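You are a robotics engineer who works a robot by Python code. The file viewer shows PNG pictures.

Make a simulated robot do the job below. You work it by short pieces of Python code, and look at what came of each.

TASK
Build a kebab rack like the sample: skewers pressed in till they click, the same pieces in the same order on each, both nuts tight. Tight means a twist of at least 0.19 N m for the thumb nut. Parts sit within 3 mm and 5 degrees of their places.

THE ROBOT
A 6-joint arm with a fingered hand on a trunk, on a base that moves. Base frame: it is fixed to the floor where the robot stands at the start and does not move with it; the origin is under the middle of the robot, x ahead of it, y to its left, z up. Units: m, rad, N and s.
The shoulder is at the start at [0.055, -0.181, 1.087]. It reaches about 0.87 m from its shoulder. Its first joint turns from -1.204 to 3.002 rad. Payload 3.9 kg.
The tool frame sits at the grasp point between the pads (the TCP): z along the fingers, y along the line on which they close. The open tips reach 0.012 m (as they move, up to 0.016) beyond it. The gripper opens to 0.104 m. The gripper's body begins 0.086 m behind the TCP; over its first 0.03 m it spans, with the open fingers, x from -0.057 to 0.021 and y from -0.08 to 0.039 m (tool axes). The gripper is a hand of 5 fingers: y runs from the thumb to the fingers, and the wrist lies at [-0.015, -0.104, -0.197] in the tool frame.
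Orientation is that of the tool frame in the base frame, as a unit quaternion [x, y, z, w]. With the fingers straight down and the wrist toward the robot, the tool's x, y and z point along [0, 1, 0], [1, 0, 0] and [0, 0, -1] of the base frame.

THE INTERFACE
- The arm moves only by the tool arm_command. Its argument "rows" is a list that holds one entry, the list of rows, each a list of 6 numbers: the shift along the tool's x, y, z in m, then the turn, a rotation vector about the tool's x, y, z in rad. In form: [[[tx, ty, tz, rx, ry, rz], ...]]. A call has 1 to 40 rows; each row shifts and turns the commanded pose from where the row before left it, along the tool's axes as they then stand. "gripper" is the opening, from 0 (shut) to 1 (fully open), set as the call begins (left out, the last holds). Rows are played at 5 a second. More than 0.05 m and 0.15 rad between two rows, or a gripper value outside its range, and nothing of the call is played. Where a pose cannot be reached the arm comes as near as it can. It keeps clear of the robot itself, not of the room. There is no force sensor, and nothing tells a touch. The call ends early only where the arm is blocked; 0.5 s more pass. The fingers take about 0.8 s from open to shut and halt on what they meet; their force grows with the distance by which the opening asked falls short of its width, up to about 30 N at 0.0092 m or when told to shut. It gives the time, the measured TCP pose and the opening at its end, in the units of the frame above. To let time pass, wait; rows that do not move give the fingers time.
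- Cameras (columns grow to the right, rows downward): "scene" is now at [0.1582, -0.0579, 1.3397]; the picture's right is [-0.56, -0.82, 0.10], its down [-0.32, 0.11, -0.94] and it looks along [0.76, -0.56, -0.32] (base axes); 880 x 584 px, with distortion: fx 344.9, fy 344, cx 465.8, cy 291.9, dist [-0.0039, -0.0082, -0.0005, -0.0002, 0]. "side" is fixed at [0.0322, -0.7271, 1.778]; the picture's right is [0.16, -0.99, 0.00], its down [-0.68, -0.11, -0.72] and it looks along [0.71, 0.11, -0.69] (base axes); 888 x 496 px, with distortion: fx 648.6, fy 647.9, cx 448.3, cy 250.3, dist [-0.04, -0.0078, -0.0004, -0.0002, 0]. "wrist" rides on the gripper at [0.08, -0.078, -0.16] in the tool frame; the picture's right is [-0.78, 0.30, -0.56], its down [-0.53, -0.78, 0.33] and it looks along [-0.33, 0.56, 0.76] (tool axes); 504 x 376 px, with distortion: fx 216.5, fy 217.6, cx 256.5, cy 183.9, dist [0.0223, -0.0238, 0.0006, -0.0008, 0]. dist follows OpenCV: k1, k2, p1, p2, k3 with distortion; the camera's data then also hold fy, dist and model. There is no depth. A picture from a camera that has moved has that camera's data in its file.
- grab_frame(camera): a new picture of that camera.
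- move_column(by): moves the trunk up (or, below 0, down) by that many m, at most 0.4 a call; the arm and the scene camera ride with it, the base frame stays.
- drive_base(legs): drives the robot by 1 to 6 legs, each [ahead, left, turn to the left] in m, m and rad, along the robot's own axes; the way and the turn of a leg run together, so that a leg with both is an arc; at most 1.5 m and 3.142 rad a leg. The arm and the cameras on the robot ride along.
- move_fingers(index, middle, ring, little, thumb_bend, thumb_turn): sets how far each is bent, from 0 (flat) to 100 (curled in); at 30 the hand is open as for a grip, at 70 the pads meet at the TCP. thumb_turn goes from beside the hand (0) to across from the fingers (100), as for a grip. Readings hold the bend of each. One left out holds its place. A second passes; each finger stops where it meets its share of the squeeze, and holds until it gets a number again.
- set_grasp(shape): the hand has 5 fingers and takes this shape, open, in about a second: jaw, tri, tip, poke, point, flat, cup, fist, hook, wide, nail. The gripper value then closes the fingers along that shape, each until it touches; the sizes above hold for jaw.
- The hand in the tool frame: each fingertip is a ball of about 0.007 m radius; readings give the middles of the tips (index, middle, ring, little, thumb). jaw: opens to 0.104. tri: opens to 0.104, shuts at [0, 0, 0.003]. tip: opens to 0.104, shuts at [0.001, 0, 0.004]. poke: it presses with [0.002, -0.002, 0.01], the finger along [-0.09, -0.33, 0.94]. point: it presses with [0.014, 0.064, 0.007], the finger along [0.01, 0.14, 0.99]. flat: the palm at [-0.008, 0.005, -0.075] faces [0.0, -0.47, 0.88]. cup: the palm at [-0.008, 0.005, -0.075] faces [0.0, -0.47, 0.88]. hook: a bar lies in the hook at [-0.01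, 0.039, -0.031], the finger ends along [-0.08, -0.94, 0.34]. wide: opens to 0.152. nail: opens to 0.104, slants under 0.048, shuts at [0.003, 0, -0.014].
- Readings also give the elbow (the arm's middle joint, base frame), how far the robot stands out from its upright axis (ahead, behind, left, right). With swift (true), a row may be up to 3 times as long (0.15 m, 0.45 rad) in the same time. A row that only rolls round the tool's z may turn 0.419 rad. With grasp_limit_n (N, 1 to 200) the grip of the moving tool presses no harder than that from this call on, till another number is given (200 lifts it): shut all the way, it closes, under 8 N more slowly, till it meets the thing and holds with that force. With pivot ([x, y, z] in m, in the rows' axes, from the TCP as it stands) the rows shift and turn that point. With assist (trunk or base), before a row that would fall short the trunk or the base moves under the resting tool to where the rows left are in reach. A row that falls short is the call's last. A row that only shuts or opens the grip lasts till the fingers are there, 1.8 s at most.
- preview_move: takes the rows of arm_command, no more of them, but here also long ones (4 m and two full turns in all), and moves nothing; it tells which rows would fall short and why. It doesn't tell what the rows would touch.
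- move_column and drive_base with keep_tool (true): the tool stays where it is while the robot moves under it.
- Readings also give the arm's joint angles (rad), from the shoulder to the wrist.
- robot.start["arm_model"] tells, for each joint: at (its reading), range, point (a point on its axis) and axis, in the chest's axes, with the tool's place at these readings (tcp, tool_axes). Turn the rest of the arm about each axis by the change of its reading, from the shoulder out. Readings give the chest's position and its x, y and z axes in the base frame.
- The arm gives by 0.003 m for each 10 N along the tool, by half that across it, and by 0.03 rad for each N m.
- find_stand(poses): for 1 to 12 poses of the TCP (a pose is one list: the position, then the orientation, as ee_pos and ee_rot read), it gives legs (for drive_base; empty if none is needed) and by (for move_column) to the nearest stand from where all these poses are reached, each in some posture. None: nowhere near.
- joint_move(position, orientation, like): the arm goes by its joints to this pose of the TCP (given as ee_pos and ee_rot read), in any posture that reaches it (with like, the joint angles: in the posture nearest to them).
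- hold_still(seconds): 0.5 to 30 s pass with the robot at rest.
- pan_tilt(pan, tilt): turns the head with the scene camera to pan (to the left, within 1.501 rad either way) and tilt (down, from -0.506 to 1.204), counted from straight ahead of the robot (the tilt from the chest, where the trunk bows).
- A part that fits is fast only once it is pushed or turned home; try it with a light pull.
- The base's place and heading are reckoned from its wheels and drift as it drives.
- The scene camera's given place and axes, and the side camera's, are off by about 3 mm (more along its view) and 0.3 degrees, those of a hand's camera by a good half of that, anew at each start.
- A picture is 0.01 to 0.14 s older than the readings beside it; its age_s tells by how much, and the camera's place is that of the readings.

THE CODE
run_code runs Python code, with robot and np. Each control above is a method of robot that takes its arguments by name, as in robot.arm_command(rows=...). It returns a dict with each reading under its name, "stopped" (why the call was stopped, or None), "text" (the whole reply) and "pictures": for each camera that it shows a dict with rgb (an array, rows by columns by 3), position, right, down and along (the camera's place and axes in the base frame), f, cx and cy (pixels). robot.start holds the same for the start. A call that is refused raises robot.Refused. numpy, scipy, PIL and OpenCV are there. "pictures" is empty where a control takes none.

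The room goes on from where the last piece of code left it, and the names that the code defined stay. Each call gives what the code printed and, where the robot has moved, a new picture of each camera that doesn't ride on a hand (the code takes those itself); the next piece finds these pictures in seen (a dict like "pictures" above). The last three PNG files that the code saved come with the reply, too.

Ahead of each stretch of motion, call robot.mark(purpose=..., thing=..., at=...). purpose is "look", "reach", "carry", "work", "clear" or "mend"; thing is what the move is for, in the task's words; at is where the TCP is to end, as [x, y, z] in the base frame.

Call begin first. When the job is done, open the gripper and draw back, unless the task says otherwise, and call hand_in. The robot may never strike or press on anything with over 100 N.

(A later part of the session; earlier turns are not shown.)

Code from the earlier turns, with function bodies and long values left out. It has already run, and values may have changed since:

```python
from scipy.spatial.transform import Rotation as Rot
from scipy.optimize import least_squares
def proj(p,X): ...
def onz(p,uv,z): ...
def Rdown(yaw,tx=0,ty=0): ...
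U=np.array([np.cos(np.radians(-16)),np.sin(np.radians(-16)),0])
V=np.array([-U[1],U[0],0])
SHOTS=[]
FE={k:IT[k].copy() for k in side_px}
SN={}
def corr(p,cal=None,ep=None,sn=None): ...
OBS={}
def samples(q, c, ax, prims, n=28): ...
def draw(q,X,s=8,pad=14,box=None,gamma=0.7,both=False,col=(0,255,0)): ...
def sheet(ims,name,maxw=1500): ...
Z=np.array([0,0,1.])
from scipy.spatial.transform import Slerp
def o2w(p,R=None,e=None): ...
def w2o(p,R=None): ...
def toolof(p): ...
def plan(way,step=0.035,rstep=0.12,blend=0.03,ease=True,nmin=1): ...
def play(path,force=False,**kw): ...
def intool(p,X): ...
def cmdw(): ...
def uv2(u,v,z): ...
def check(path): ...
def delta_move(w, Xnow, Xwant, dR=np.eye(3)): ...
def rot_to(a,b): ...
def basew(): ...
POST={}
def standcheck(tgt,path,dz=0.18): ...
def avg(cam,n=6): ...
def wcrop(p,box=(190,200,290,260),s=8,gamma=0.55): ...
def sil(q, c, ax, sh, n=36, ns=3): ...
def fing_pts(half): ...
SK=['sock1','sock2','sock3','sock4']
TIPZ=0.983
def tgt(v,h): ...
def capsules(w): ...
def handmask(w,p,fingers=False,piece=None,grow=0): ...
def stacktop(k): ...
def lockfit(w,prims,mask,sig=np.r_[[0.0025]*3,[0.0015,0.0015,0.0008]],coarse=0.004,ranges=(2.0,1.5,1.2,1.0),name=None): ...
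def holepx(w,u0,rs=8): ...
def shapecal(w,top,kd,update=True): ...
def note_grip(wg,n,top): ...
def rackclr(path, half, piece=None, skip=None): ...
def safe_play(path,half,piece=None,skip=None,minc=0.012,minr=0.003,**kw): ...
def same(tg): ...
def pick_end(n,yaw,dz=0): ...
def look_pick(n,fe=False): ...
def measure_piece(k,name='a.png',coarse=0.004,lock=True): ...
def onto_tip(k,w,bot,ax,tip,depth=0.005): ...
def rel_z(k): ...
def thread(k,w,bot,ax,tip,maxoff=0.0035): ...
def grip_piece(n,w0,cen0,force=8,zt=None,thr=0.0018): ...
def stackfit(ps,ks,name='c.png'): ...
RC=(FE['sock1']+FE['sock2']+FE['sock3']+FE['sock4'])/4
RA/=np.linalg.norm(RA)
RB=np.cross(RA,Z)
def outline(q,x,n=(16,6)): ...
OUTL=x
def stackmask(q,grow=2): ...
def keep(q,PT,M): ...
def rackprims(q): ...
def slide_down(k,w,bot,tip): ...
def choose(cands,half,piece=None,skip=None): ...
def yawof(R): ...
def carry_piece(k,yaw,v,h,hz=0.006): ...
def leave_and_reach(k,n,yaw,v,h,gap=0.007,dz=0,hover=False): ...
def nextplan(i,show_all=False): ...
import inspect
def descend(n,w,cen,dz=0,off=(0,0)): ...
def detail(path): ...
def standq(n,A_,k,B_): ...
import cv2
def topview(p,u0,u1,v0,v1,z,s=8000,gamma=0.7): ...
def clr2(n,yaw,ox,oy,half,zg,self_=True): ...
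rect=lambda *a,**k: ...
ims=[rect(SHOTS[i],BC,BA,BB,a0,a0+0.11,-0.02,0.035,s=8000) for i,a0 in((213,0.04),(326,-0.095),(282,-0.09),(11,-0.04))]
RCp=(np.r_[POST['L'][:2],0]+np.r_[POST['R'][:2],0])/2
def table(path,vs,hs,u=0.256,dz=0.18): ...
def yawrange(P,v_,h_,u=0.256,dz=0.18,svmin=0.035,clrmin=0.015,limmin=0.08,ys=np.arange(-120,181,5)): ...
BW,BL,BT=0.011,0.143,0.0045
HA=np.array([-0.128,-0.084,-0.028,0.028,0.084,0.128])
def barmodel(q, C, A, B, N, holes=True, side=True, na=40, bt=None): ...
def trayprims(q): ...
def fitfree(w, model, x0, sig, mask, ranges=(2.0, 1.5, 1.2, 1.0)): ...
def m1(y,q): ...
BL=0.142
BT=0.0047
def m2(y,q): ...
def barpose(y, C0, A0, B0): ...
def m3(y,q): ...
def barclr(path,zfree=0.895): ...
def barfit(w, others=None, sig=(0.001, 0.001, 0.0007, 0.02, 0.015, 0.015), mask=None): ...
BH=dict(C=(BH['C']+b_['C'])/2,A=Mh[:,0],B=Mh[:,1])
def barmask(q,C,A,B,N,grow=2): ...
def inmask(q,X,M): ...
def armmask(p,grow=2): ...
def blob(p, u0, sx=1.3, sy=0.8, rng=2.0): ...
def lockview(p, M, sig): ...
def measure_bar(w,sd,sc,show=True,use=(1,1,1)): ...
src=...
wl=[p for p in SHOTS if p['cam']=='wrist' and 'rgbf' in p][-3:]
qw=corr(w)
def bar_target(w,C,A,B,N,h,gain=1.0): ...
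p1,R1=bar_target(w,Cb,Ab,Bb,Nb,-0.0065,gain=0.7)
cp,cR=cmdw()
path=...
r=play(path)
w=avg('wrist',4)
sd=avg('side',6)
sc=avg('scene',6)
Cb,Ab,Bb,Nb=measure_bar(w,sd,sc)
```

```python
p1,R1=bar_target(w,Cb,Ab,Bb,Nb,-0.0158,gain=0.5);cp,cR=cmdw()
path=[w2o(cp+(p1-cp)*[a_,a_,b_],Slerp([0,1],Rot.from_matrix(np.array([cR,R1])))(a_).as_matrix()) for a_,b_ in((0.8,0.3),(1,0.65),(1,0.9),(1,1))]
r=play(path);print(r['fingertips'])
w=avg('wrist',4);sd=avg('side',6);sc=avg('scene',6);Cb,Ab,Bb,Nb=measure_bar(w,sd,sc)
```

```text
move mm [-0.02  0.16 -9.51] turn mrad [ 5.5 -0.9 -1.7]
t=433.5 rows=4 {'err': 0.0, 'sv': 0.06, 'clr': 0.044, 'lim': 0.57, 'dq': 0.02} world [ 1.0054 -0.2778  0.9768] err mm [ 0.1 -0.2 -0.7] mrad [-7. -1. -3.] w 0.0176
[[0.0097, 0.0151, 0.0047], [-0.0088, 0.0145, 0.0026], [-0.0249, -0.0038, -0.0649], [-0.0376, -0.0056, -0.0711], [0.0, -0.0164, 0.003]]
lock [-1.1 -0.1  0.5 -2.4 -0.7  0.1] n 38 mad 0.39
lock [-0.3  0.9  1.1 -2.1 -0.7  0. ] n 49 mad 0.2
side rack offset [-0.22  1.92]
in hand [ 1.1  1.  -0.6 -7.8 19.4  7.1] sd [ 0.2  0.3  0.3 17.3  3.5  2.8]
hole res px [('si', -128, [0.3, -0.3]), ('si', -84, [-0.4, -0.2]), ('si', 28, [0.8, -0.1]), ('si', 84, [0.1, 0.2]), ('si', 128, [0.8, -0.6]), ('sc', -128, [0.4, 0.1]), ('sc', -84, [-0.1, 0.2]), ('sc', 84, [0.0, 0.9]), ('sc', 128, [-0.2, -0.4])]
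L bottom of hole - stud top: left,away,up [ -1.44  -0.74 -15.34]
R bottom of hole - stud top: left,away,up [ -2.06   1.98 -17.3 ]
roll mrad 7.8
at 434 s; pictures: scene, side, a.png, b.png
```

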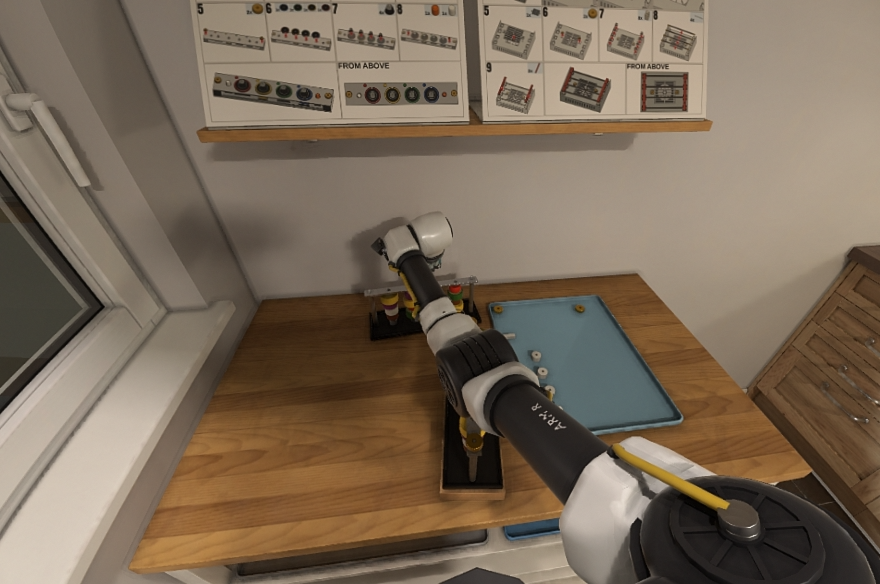

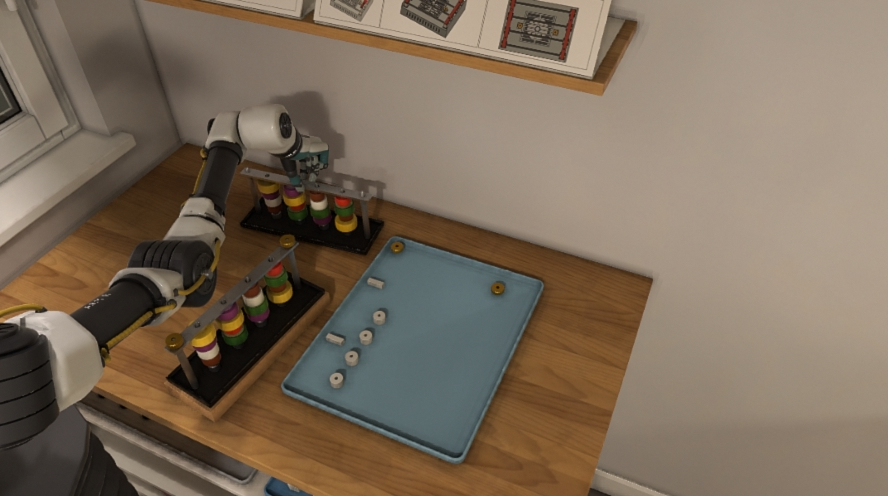

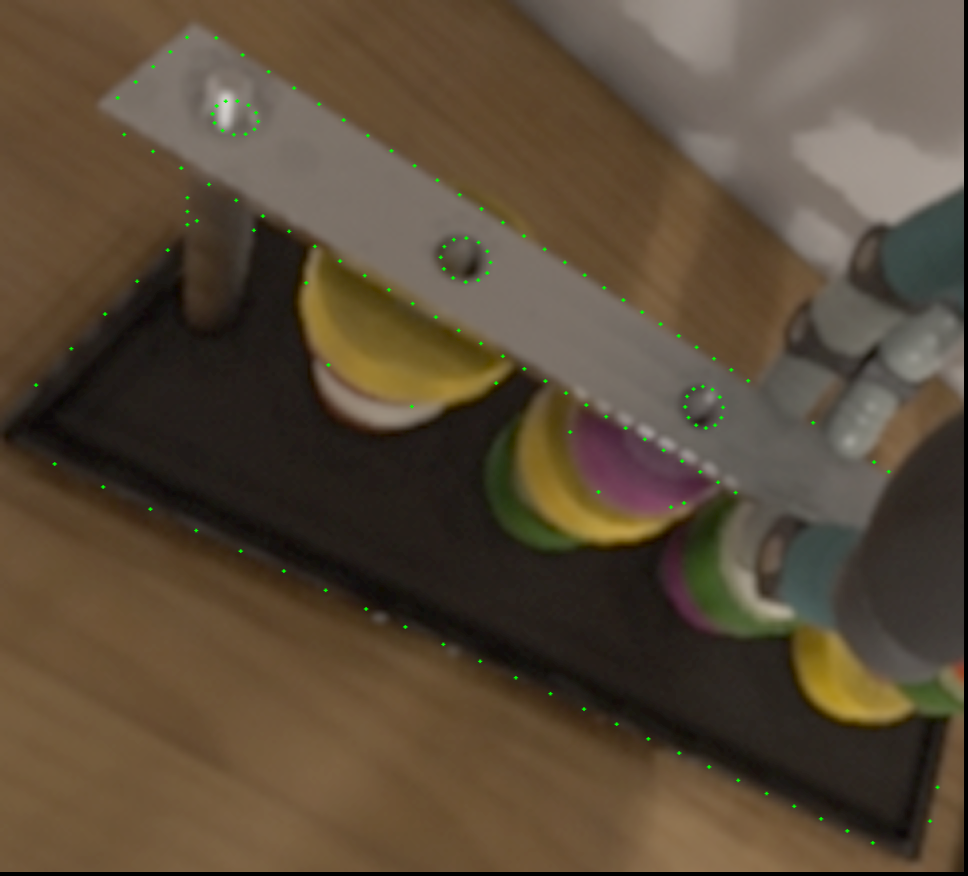

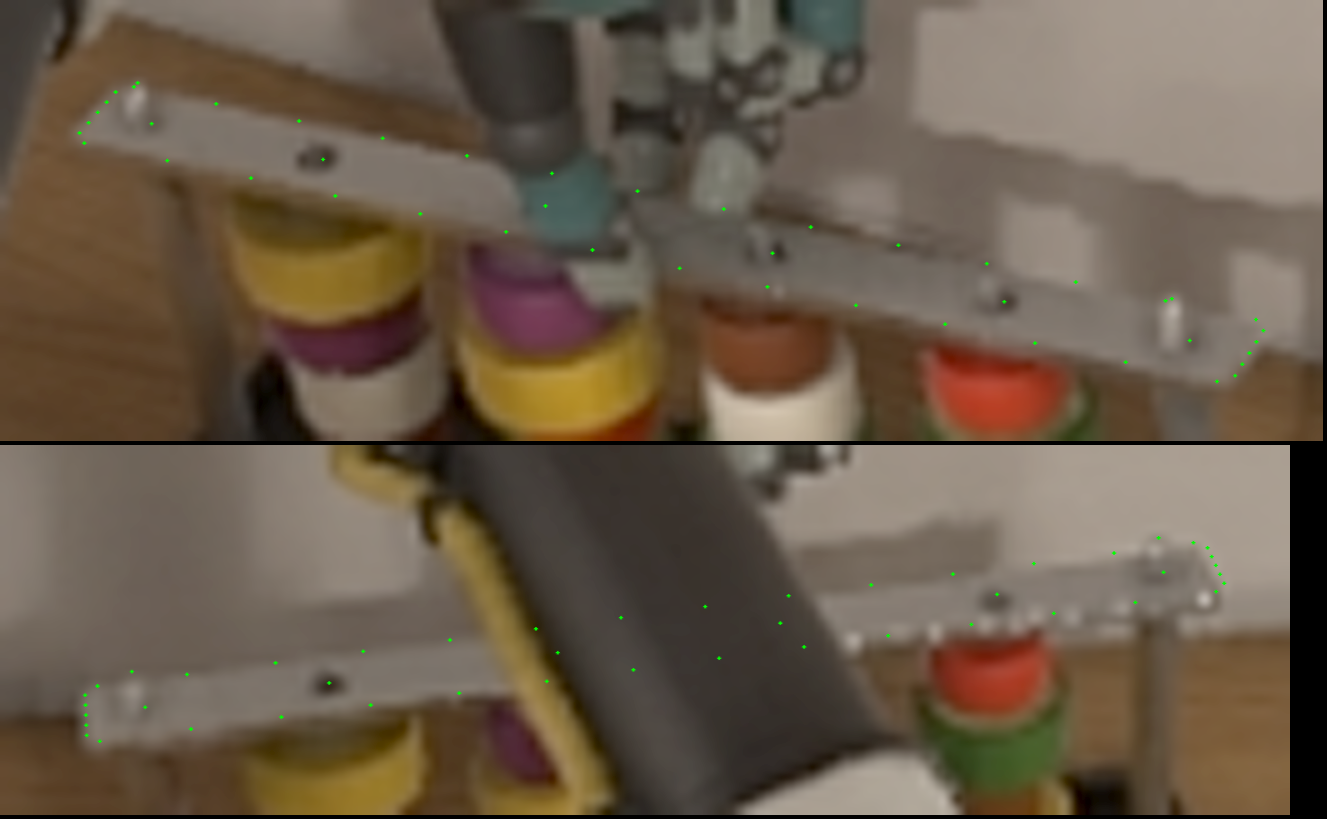

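```python
cand=[]
for p in SHOTS:
    if p['cam']=='wrist' and p['i'] in SN:
        q=corr(p)
        for nm in('nutA','nutB'):
            uv=proj(q,FE[nm])[0];d=q['position']-FE[nm]
            if 20<uv[0]<480 and 20<uv[1]<360 and (FE[nm]-q['position'])@q['along']>0.05 and not handmask(p,p,True)[int(uv[1]),int(uv[0])]: cand.append((nm,round(float(np.linalg.norm(d)),3),p['i'],np.round([d@U,d@V,d[2]],3).tolist(),nm in OBS.get(p['i'],{})))
for nm in('nutA','nutB'): print([c_[1:] for c_ in sorted(cand) if c_[0]==nm][:14])
ims=[rect(SHOTS[i],FE['nutA'],U,V,-0.04,0.04,-0.04,0.03,s=10000) for i in(213,208)]
sheet(ims,'a.png',1900)
```

```text
Traceback (most recent call last):
  File "code231", line 7, in <module>
    if 20<uv[0]<480 and 20<uv[1]<360 and (FE[nm]-q['position'])@q['along']>0.05 and not handmask(p,p,True)[int(uv[1]),int(uv[0])]: cand.append((nm,round(float(np.linalg.norm(d)),3),p['i'],np.round([d@U,d@V,d[2]],3).tolist(),nm in OBS.get(p['i'],{})))
                                                                                        ~~~~~~~~^^^^^^^^^^
  File "code146", line 8, in handmask
    q=corr(p);tp,tR=toolof(w);M=np.zeros(q['rgb'].shape[:2],np.uint8);C,ft=capsules(w)
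                                                                           ~~~~~~~~^^^
  File "code146", line 4, in capsules
    ft=np.array(w['read']['fingertips']);t=ft[4]
                ~^^^^^^^^
KeyError: 'read'
at 434 s; pictures: none, as the robot has not moved
```

```python
cand=[]
for p in SHOTS:
    if p['cam']=='wrist' and p['i'] in SN and 'read' in p:
        q=corr(p)
        for nm in('nutA','nutB'):
            uv=proj(q,FE[nm])[0];d=q['position']-FE[nm]
            if 20<uv[0]<480 and 20<uv[1]<360 and (FE[nm]-q['position'])@q['along']>0.05 and not handmask(p,p,True)[int(uv[1]),int(uv[0])]: cand.append((nm,round(float(np.linalg.norm(d)),3),p['i'],np.round([d@U,d@V,d[2]],3).tolist(),nm in OBS.get(p['i'],{})))
for nm in('nutA','nutB'): print([c_[1:] for c_ in sorted(cand) if c_[0]==nm][:14])
ims=[rect(SHOTS[i],FE['nutA'],U,V,-0.04,0.04,-0.03,0.03,s=10000) for i in(213,208,11)]
sheet(ims,'a.png',1900)
```

```text
[(0.188, 272, [-0.072, -0.052, 0.165], True), (0.212, 211, [-0.132, -0.015, 0.166], True), (0.213, 213, [-0.132, -0.015, 0.166], True), (0.246, 208, [-0.131, -0.013, 0.208], True), (0.268, 98, [-0.083, 0.209, 0.145], False), (0.275, 105, [-0.085, 0.21, 0.157], False), (0.279, 229, [-0.2, -0.103, 0.164], True), (0.279, 231, [-0.2, -0.103, 0.164], True), (0.28, 90, [-0.081, 0.217, 0.158], False), (0.28, 91, [-0.081, 0.217, 0.158], False), (0.287, 87, [-0.084, 0.218, 0.167], False), (0.29, 93, [-0.082, 0.217, 0.175], False), (0.29, 95, [-0.081, 0.217, 0.175], False), (0.291, 107, [-0.085, 0.213, 0.179], False)]
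[(0.18, 391, [-0.017, 0.063, 0.167], True), (0.225, 264, [-0.109, 0.106, 0.166], True), (0.225, 265, [-0.109, 0.106, 0.166], True), (0.228, 316, [-0.095, 0.095, 0.184], True), (0.229, 262, [-0.111, 0.108, 0.168], True), (0.323, 345, [-0.268, 0.065, 0.168], True), (0.323, 347, [-0.269, 0.065, 0.168], True), (0.372, 326, [-0.24, 0.231, 0.166], True), (0.372, 328, [-0.24, 0.231, 0.166], True), (0.393, 249, [-0.323, 0.15, 0.166], True), (0.394, 251, [-0.324, 0.153, 0.164], True), (0.403, 15, [-0.166, 0.278, 0.239], True), (0.403, 21, [-0.166, 0.276, 0.243], True), (0.403, 23, [-0.165, 0.277, 0.241], True)]
at 434 s; pictures: a.png
```

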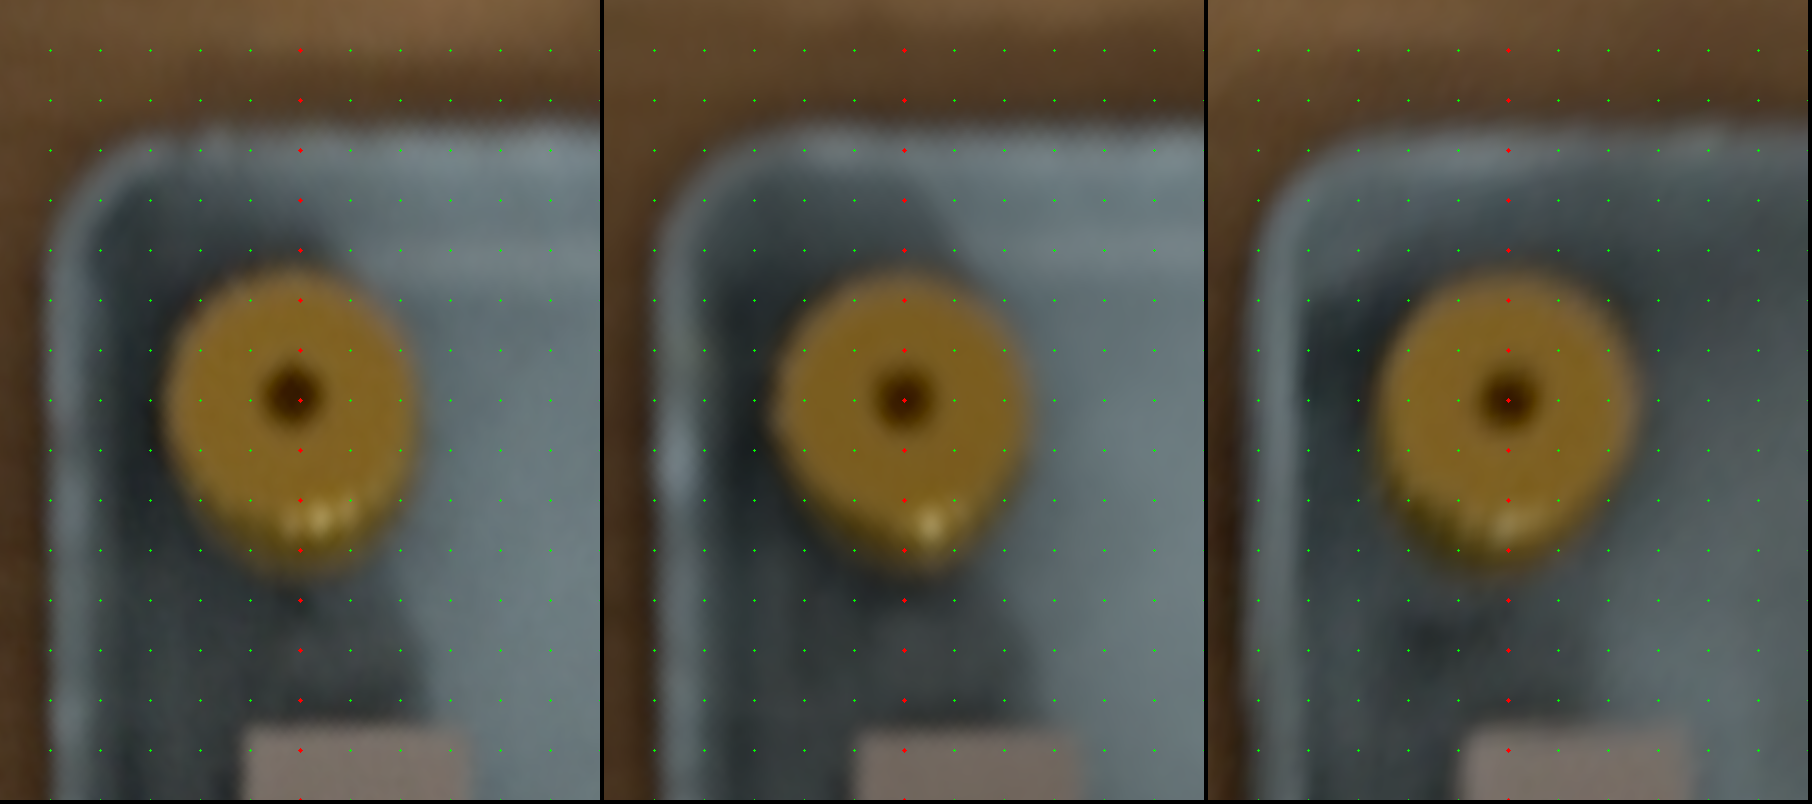

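```python
print(FE['nutA']@U,FE['nutA']@V)
RN=0.013;YN=-16;Rg=Rdown(YN);half=0.023;ph=FE['nutA']+U*(0.0173-half)+[0,0,0.0166];cp,cR=cmdw()
way=[(np.r_[cp[:2],1.012],cR),(uv2(1.04,-0.15,1.012),Rdown(-14)),(np.r_[ph[:2],0.96],Rg),(ph,Rg)]
path=[w2o(cp,cR)]+plan([w2o(*a_) for a_ in way],step=0.036,blend=0.022,rstep=0.12);print(len(path),check(path),rackclr(path[3:],half))
def handbar(path,half):
    # gap of the fingers to the top bar, studs and nuts in place
    P,Rr=fing_pts(half);P=np.vstack([P,[[-0.025,-0.007,-0.056],[-0.037,-0.008,-0.062],[-0.046,0.02,-0.052],[0.012,0.02,-0.06],[0.012,-0.04,-0.06]]]);Rr=np.r_[Rr,[.008]*3,.013,.013];o=[]
    for p,R in path:
        p,R=o2w(p,R);X=p+P@R.T;d=X-RCp;D=np.hypot(np.hypot(np.maximum(np.abs(d@RA)-BL,0),np.maximum(np.abs(d@RB)-BW,0)),np.maximum(X[:,2]-0.977,0));o.append(round(float((D-Rr).min())*1e3,1))
    return o
print(handbar(path,half));print([np.round([o2w(p)@U,o2w(p)@V,o2w(p)[2]],3).tolist() for p,R in path])
print('pick',standcheck(basew(),[(FE['nutA']+U*du_+[0,0,z_],Rg) for du_ in(0,-0.02) for z_ in(0,0.05,0.13)]))
```

```text
1.0460038158847775 -0.19224274634549385
12 {'err': 0.0, 'sv': 0.06, 'clr': 0.044, 'lim': 0.57, 'dq': 0.09} 0.0122
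[0.8, 7.1, 23.2, 24.8, 23.9, 23.7, 21.8, 20.3, 38.0, 38.0, 35.5, 35.5]
[[1.043, 0.01, 0.978], [1.043, 0.01, 0.993], [1.043, -0.004, 1.01], [1.042, -0.037, 1.012], [1.041, -0.071, 1.012], [1.041, -0.106, 1.012], [1.04, -0.139, 1.01], [1.04, -0.166, 0.993], [1.04, -0.186, 0.965], [1.04, -0.192, 0.933], [1.04, -0.192, 0.907], [1.04, -0.192, 0.895]]
pick {'err': 0.0, 'sv': 0.055, 'clr': 0.033, 'lim': 0.62}
at 434 s; pictures: none, as the robot has not moved
```

```python
robot.mark(purpose='reach',thing='thumb nut',at=[float(a_) for a_ in path[-1][0]])
r=play(path+path[-1:],gripper=0.30);print(r['fingertips'])
w=avg('wrist',4);sd=avg('side',8);sc=avg('scene',6)
sheet([wcrop(w,(40,20,400,376),2.4,0.6),wcrop(sd,(225,150,395,265),6,0.7)],'a.png',1900);sheet([wcrop(sc,(355,265,495,345),8,0.7),wcrop(sd,(160,225,310,365),5,0.7)],'b.png',1900)
```

```text
t=437.0 rows=13 {'err': 0.0, 'sv': 0.06, 'clr': 0.044, 'lim': 0.57, 'dq': 0.09} world [ 0.9439 -0.4726  0.8935] err mm [-3.1 -1.  -1.1] mrad [-2. -1. -5.] w 0.0306
[[0.0095, 0.0224, 0.0038], [-0.0093, 0.0215, 0.0039], [-0.0255, -0.0072, -0.0562], [-0.0364, -0.0074, -0.0624], [-0.0005, -0.0244, 0.0021]]
at 437 s; pictures: scene, side, a.png, b.png
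```

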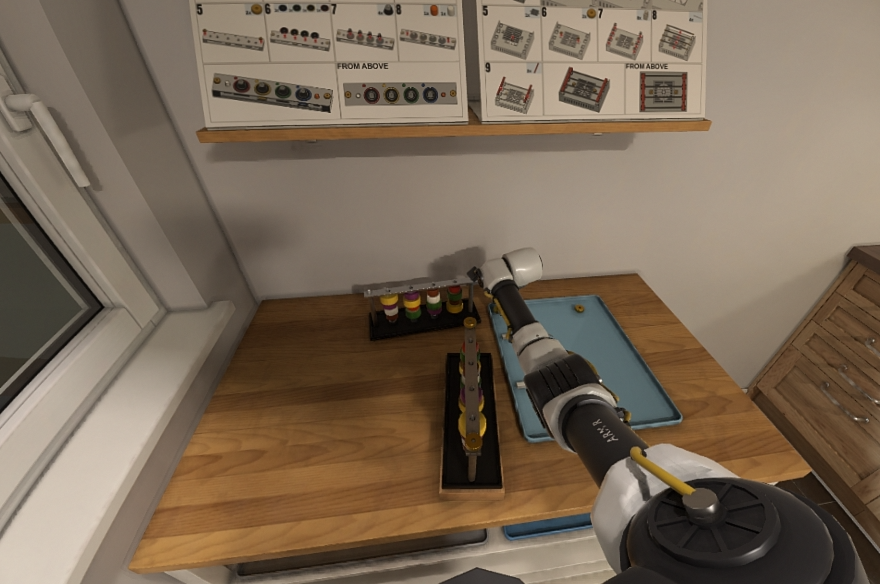

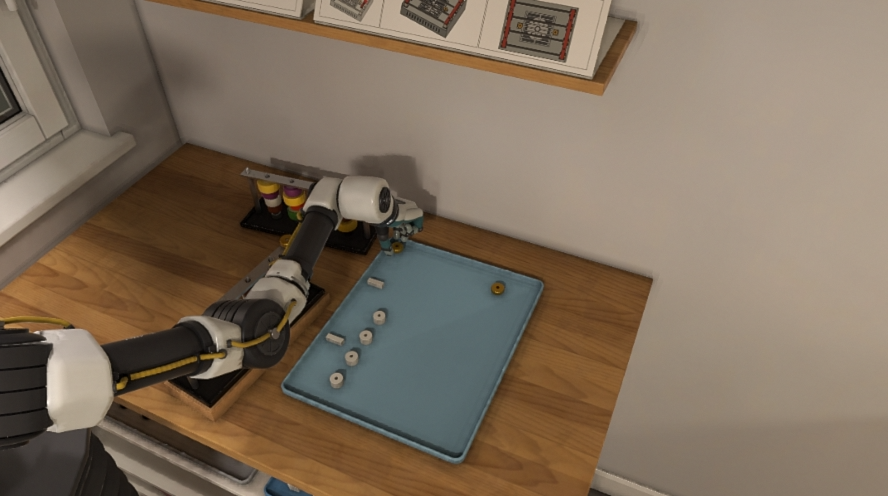

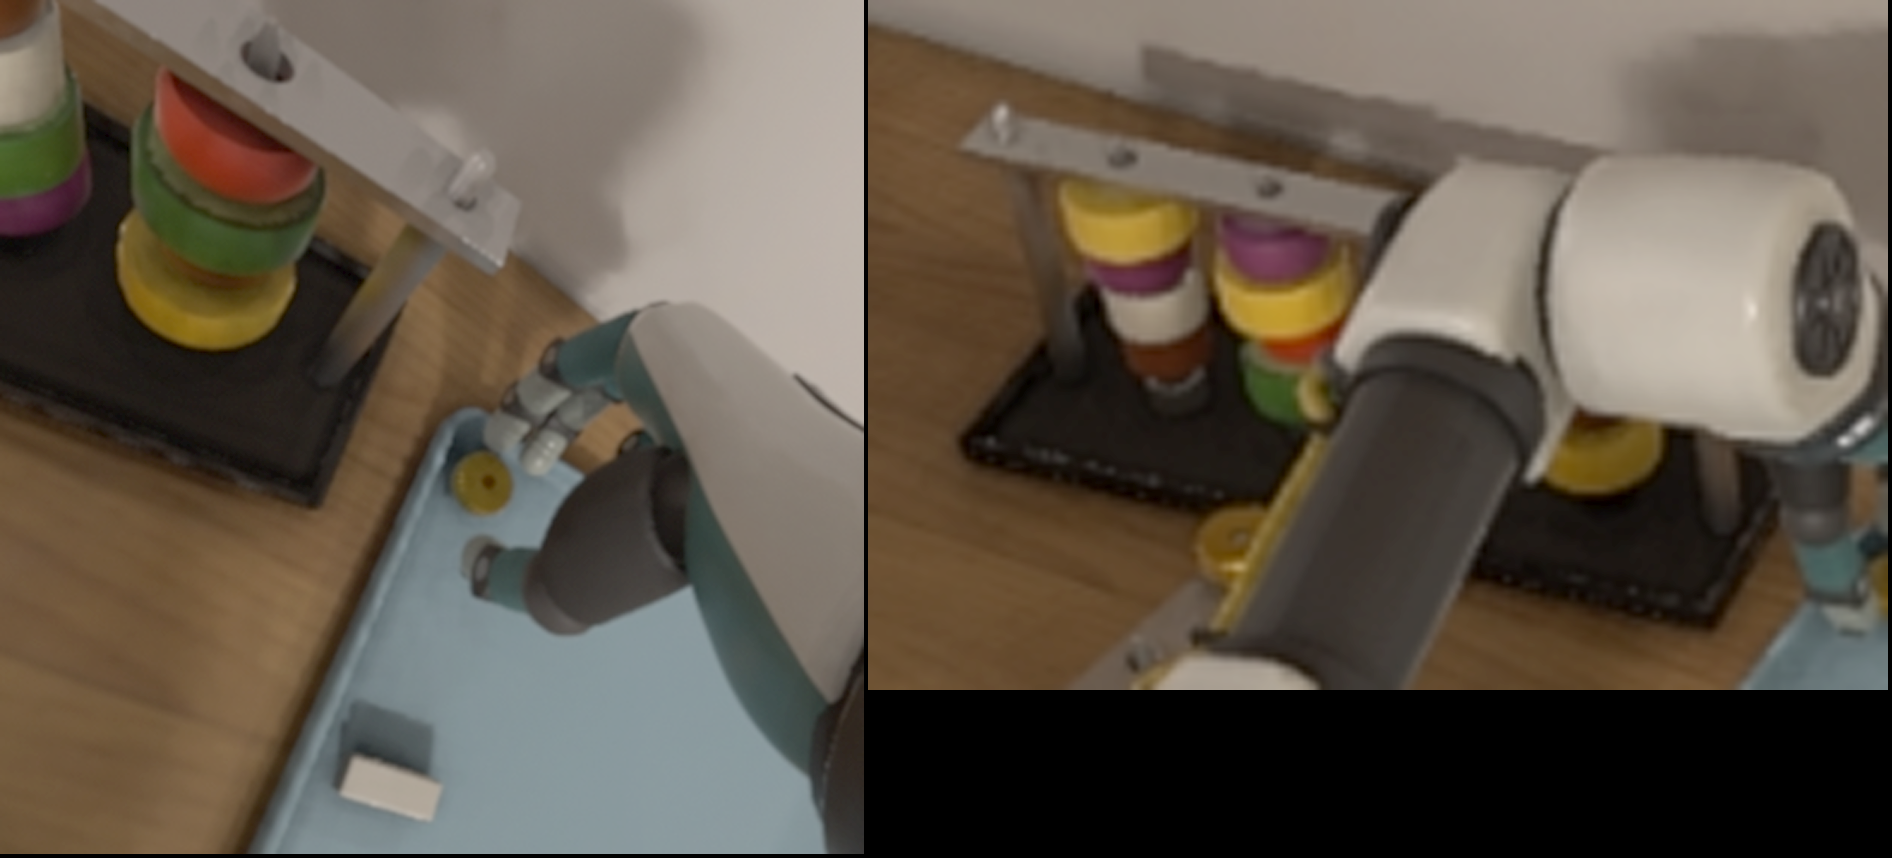

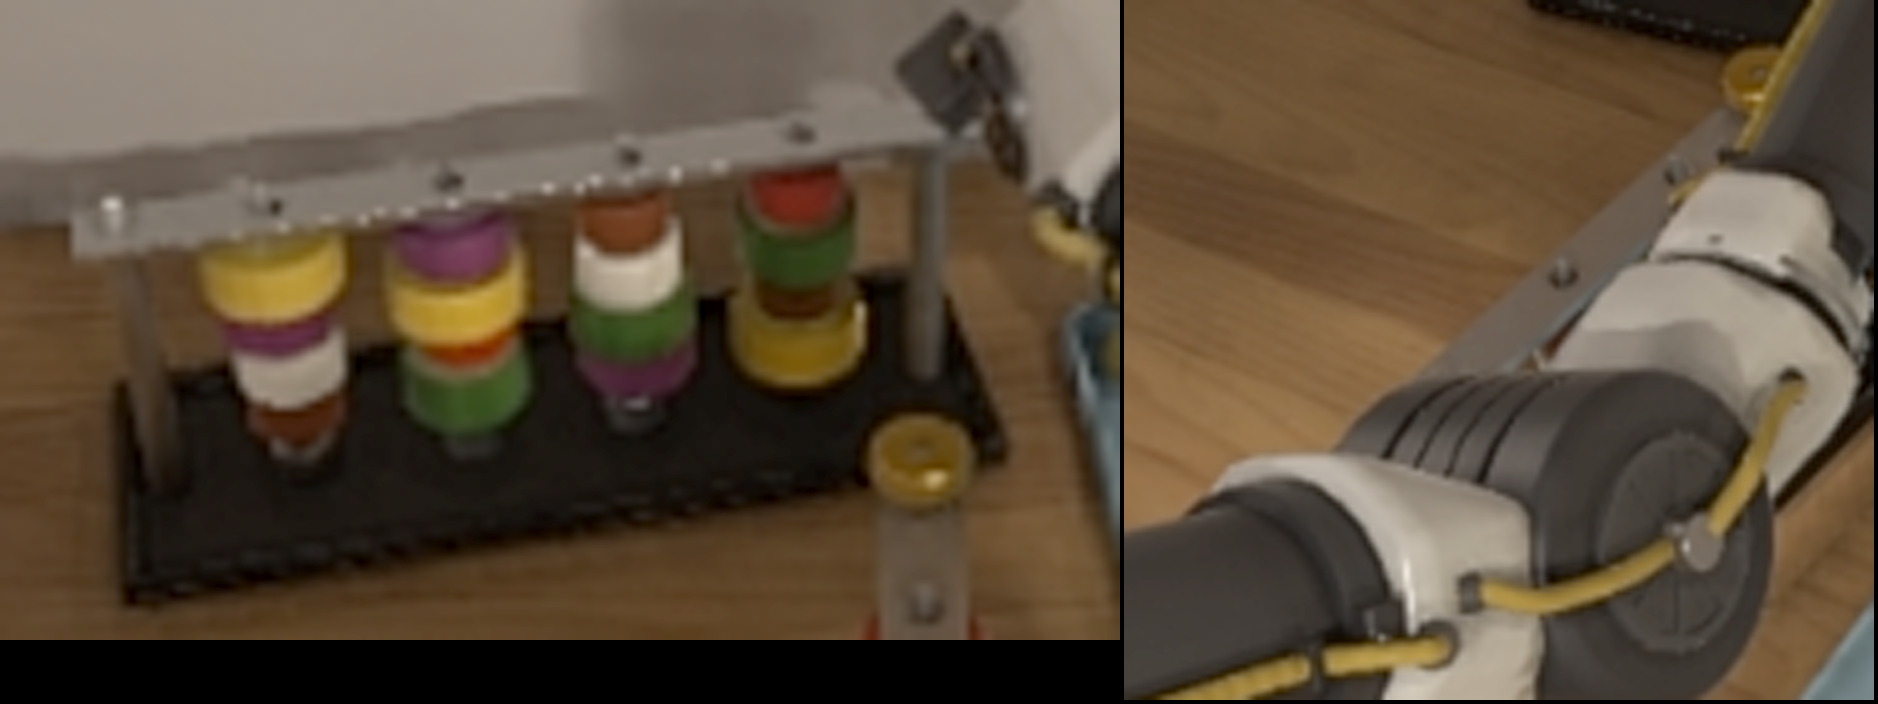

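```python
NSH=[0.0128,0.004,0.0008,0.0008];ZB=0.9768
def circ(C,r,n=16,a0=0,a1=2*np.pi):
    t=np.linspace(a0,a1,n,endpoint=False)[:,None];return C+r*(np.cos(t)*U+np.sin(t)*V),-np.sin(t)*U+np.cos(t)*V
def rack2(q,zb=None,bt=None,off=(0,0)):
    # rack with the bar on
    zb=zb or ZB;bt=bt or BT;C=np.r_[RCp[:2],zb]+off[0]*RA+off[1]*RB;A_=[barmodel(q,C,-RA,RB,Z,holes=False,side=True,na=50,bt=bt)]
    for s_ in SK: A_.append(circ(np.r_[(RCp+RA*((FE[s_]-RCp)@RA)+off[0]*RA+off[1]*RB)[:2],zb],0.0045,10))
    return np.vstack([a_[0] for a_ in A_]),np.vstack([a_[1] for a_ in A_])
def rack_low(q):
    M=stackmask(q,3)|barmask(q,np.r_[RCp[:2],ZB],-RA,RB,Z,3);A_=[keep(q,outline(q,OUTL,(24,8)),M)]
    for p in 'LR': A_.append(keep(q,samples(q,np.r_[POST[p][:2],0],Z,[('s',0.885,0.967,0.006,12)]),M))
    return np.vstack([a_[0] for a_ in A_]),np.vstack([a_[1] for a_ in A_])
SN.pop(w['i'],None);hm=handmask(w,w,True);w.setdefault('_c',{})
def allp(q):
    A_=[rack_low(q),rack2(q),sil(q,FE['nutA']-[0,0,0.004],Z,NSH,n=20,ns=0),circ(FE['nutA'],0.003,8)];return np.vstack([a_[0] for a_ in A_]),np.vstack([a_[1] for a_ in A_])
X=lockfit(w,allp,hm,coarse=0.004);LOW=rack_low(corr(w))
def m4(y,q):
    A_=[LOW,rack2(q,y[0],y[1],y[2:4]),sil(q,FE['nutA']-[0,0,0.004],Z,[y[4]]+NSH[1:],n=20,ns=0),circ(FE['nutA'],0.003,8),samples(q,np.r_[POST['R'][:2],0],Z,[('s',0.978,0.984,y[5],5)])];return np.vstack([a_[0] for a_ in A_]),np.vstack([a_[1] for a_ in A_])
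y_,X=fitfree(w,m4,[ZB,BT,0,0,0.0128,0.0028],[.001,.001,.0004,.0004,.0005,.0005],hm);q=corr(w)
T_=onz(q,holepx(w,proj(q,FE['nutA'])[0],5),FE['nutA'][2]);print('nut in tool',(intool(w,T_)*1e3).round(1),'vs map',((T_-FE['nutA'])*1e3).round(1))
sheet([draw(q,np.vstack([X,[np.r_[POST['R'][:2],z_] for z_ in(0.985,0.9875)],[np.r_[FE['sock4'][:2],TIPZ]]]),5,8,gamma=0.6)],'a.png',1900)
```

```text
code225:4: RuntimeWarning: invalid value encountered in cast
  cv2.fillConvexPoly(M,cv2.convexHull(proj(q,P).round().astype(np.int32)),1);return cv2.dilate(M,np.ones((2*grow+1,)*2,np.uint8))>0
lock [-0.7 -1.7 -0.8  1.6 -1.9 -0.4] n 65 mad 0.31
fit [ -1.15  -3.89  -2.09   1.06  -1.52   0.25 976.92   4.46  -0.1    0.21  13.36   2.64] sd [1.96 2.31 2.   0.45 0.35 0.65 0.59 0.11 0.14 0.32 0.26 0.09] mad 0.23
nut in tool [ 2.2  7.  15.9] vs map [ 2.5 -0.8  0. ]
at 437 s; pictures: a.png
```

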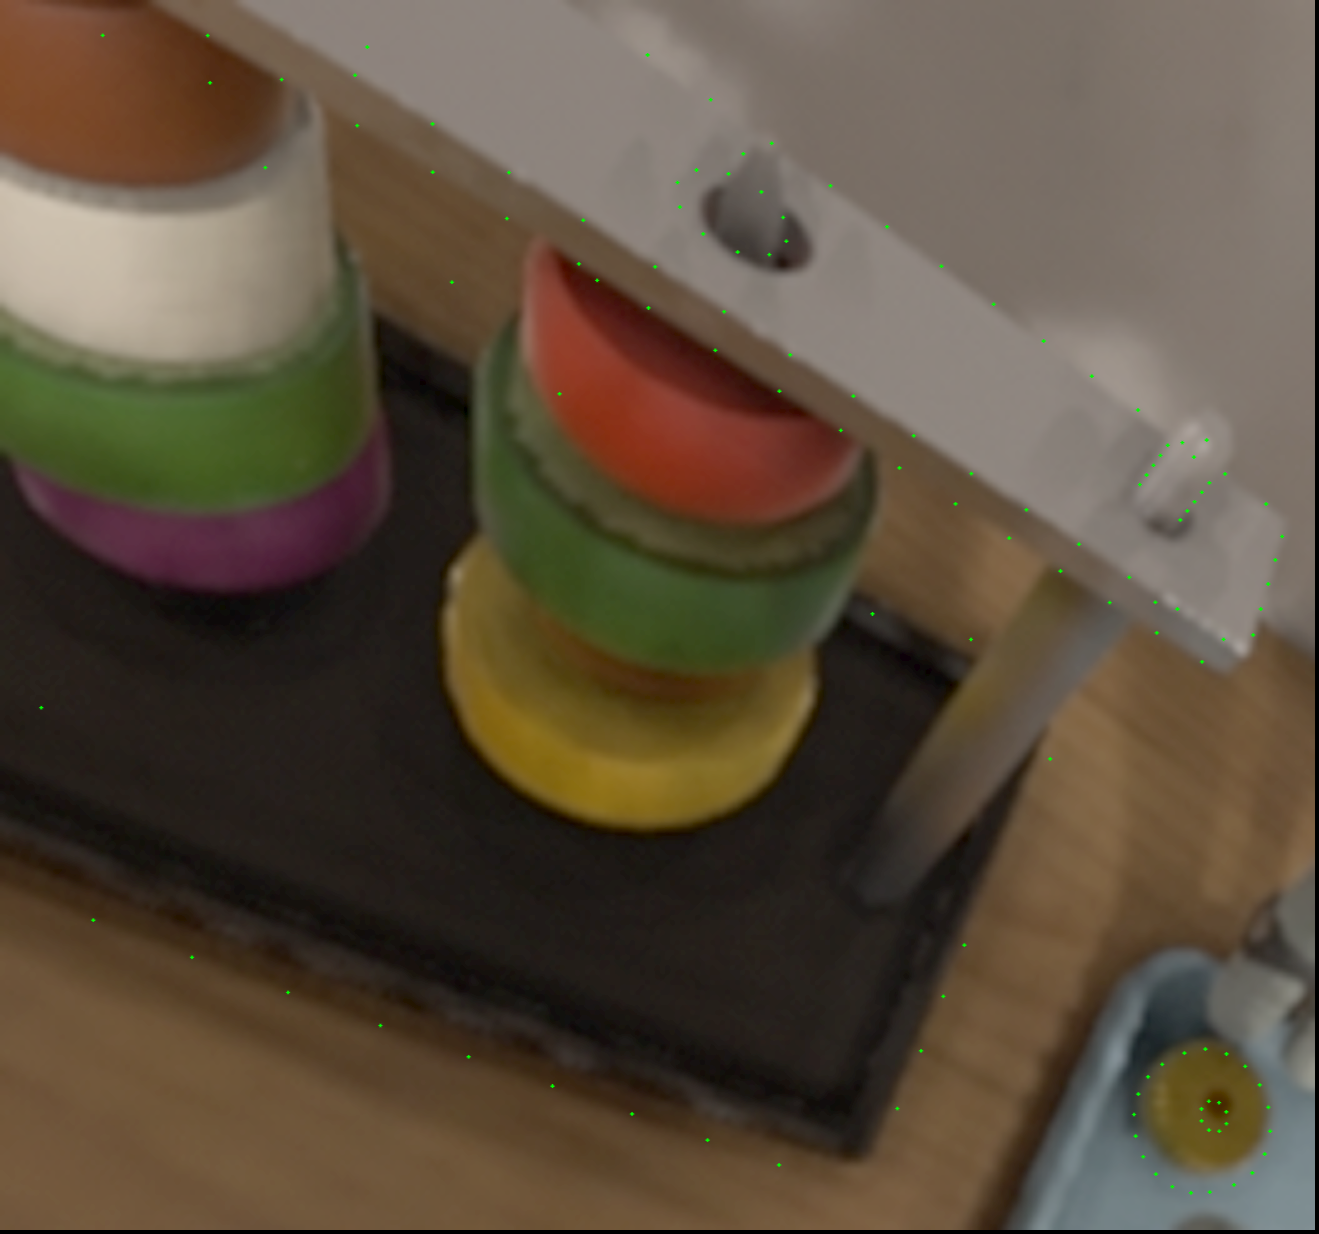

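```python
def pnp(w,P,UV,s=0.5,sig=np.r_[[0.003]*3,[0.003,0.003,0.002]]):
    P=np.array(P);UV=np.array(UV,float);x=least_squares(lambda x:np.r_[((proj(corr(w,sn=x),P)-UV)/s).ravel(),x/sig],np.zeros(6),x_scale=sig).x;SN[w['i']]=x
    print('pnp',(x*1e3).round(1),'res',(proj(corr(w),P)-UV).round(1).tolist())
Cz=np.r_[RCp[:2],ZB];uN=holepx(w,[243.5,220.5],4);print(uN)
c2=lambda x,y:[40+(x+0.5)/2.4-0.5,20+(y+0.5)/2.4-0.5]
pnp(w,[FE['nutA'],Cz-0.084*RA,Cz-BL*RA-BW*RB,Cz-BL*RA+BW*RB,RC-OUTL[1]*RA-OUTL[3]*RB+Z*OUTL[5]],[uN,c2(267,61),c2(503,260),c2(521,200),c2(315,506)])
q=corr(w);X=np.vstack([rack2(q)[0],outline(q,OUTL,(24,8))[0],sil(q,FE['nutA']-[0,0,0.004],Z,NSH,n=20,ns=0)[0],samples(q,np.r_[POST['R'][:2],0],Z,[('s',0.875,0.967,0.006,12),('s',0.978,0.987,0.0028,5)])[0]]);X=X[((X-q['position'])@q['along']>0.03)];X=X[inmask(q,X,hm)]
sheet([draw(q,X,4.5,8,gamma=0.6)],'a.png',1900)
```

```text
[243.2322 220.4156]
pnp [ 0.4  2.2  1.1 -2.9 -0.3  3.9] res [[-0.6, -1.3], [0.7, -0.7], [-0.7, 0.7], [-0.2, -0.3], [0.7, 2.0]]
at 437 s; pictures: a.png
```

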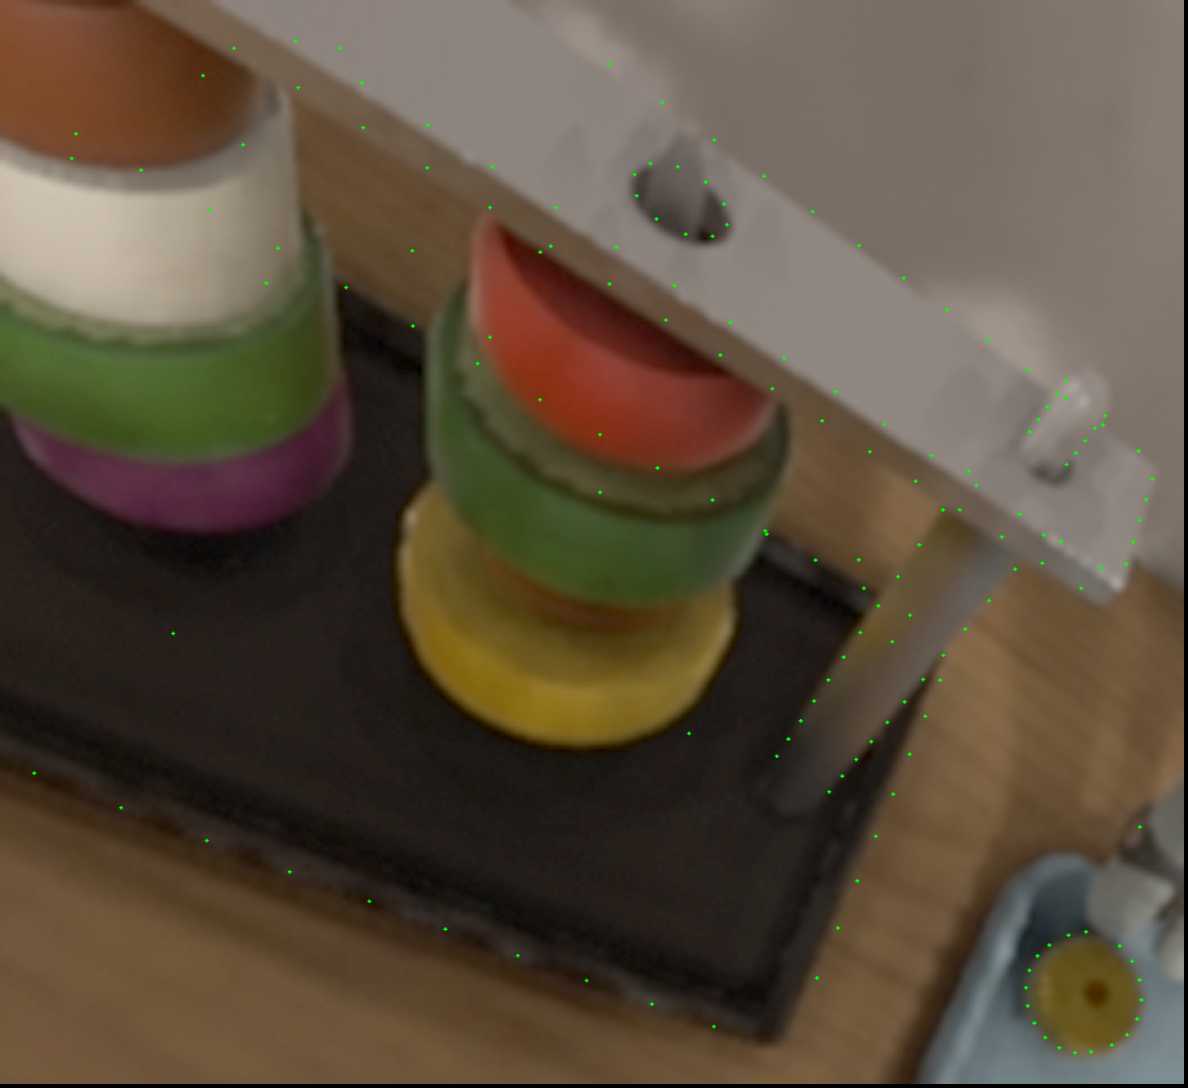

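```python
sides=[p for p in SHOTS if p['cam']=='side' and 'rgbf' in p];print([p['i'] for p in sides])
def shift(p0,p1,box):
    x0,y0,x1,y1=box;f=lambda p:np.sqrt(np.asarray(p.get('rgbf',p['rgb'])).astype(np.float32)[y0:y1,x0:x1].mean(2)+5)
    Wm=np.eye(2,3,dtype=np.float32);cc,Wm=cv2.findTransformECC(f(p0),f(p1),Wm,cv2.MOTION_TRANSLATION,(3,100,1e-5),None,1);return np.round([Wm[0,2],Wm[1,2],cc],2)
for p0 in [sides[0],sides[len(sides)//3],sides[-8],sides[-5]]:
    print(p0['i'],'left corner',shift(p0,sd,(234,214,262,232)),'right corner',shift(p0,sd,(350,240,374,258)),'tray',shift(p0,sd,(520,270,550,300)),'tray2',shift(p0,sd,(440,440,480,470)))
sheet([wcrop(p,(230,190,400,262),5.5,0.6) for p in(sides[0],sides[-8],sides[-5],sd)],'a.png',1900)
```

```text
[137, 140, 174, 176, 178, 180, 182, 184, 197, 199, 201, 203, 205, 207, 209, 216, 218, 220, 222, 224, 226, 228, 233, 235, 237, 243, 245, 254, 256, 258, 259, 261, 266, 268, 270, 276, 278, 285, 287, 289, 298, 301, 303, 310, 312, 314, 322, 324, 330, 332, 339, 341, 343, 350, 352, 354, 365, 367, 369, 370, 381, 383, 385, 386, 396, 398, 399, 412, 415, 418, 421, 424]
Traceback (most recent call last):
  File "code237", line 6, in <module>
    print(p0['i'],'left corner',shift(p0,sd,(234,214,262,232)),'right corner',shift(p0,sd,(350,240,374,258)),'tray',shift(p0,sd,(520,270,550,300)),'tray2',shift(p0,sd,(440,440,480,470)))
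                                                                                                                    ~~~~~^^^^^^^^^^^^^^^^^^^^^^^^^
  File "code237", line 4, in shift
    Wm=np.eye(2,3,dtype=np.float32);cc,Wm=cv2.findTransformECC(f(p0),f(p1),Wm,cv2.MOTION_TRANSLATION,(3,100,1e-5),None,1);return np.round([Wm[0,2],Wm[1,2],cc],2)
                                          ~~~~~~~~~~~~~~~~~~~~^^^^^^^^^^^^^^^^^^^^^^^^^^^^^^^^^^^^^^^^^^^^^^^^^^^^^^^^^^^
cv2.error: OpenCV(4.12.0) /io/opencv/modules/video/src/ecc.cpp:589: error: (-7:Iterations do not converge) The algorithm stopped before its convergence. The correlation is going to be minimized. Images may be uncorrelated or non-overlapped in function 'findTransformECC'
at 437 s; pictures: none, as the robot has not moved
```

```python
_shift=shift
def shift(*a):
    try: return _shift(*a).tolist()
    except cv2.error: return None
for p0 in [sides[0],sides[len(sides)//3],sides[-8],sides[-5],sides[-2]]:
    print(p0['i'],'left corner',shift(p0,sd,(234,214,262,232)),'right corner',shift(p0,sd,(350,240,374,258)),'tray',shift(p0,sd,(520,270,550,300)),'tray2',shift(p0,sd,(440,440,480,470)))
sheet([wcrop(p,(230,190,400,262),5.5,0.6) for p in(sides[0],sides[-8],sides[-5],sd)],'a.png',1900)
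```

```text
137 left corner [-0.08, -0.1, 0.98] right corner [-0.39, 0.22, 0.86] tray None tray2 [-0.02, 0.02, 0.99]
237 left corner [-0.04, -0.11, 0.99] right corner [-0.43, 0.21, 0.86] tray None tray2 [-0.02, 0.0, 0.99]
396 left corner [-0.73, 0.18, 0.85] right corner [-0.38, 0.21, 0.86] tray [0.01, -0.02, 1.0] tray2 [-0.01, -0.01, 1.0]
412 left corner [-0.03, -0.02, 1.0] right corner [-0.41, 0.26, 0.85] tray [0.01, 0.01, 1.0] tray2 [0.01, -0.0, 1.0]
421 left corner [-0.02, -0.03, 1.0] right corner [-0.4, 0.25, 0.84] tray [0.01, -0.0, 1.0] tray2 [0.0, -0.01, 1.0]
at 437 s; pictures: a.png
```

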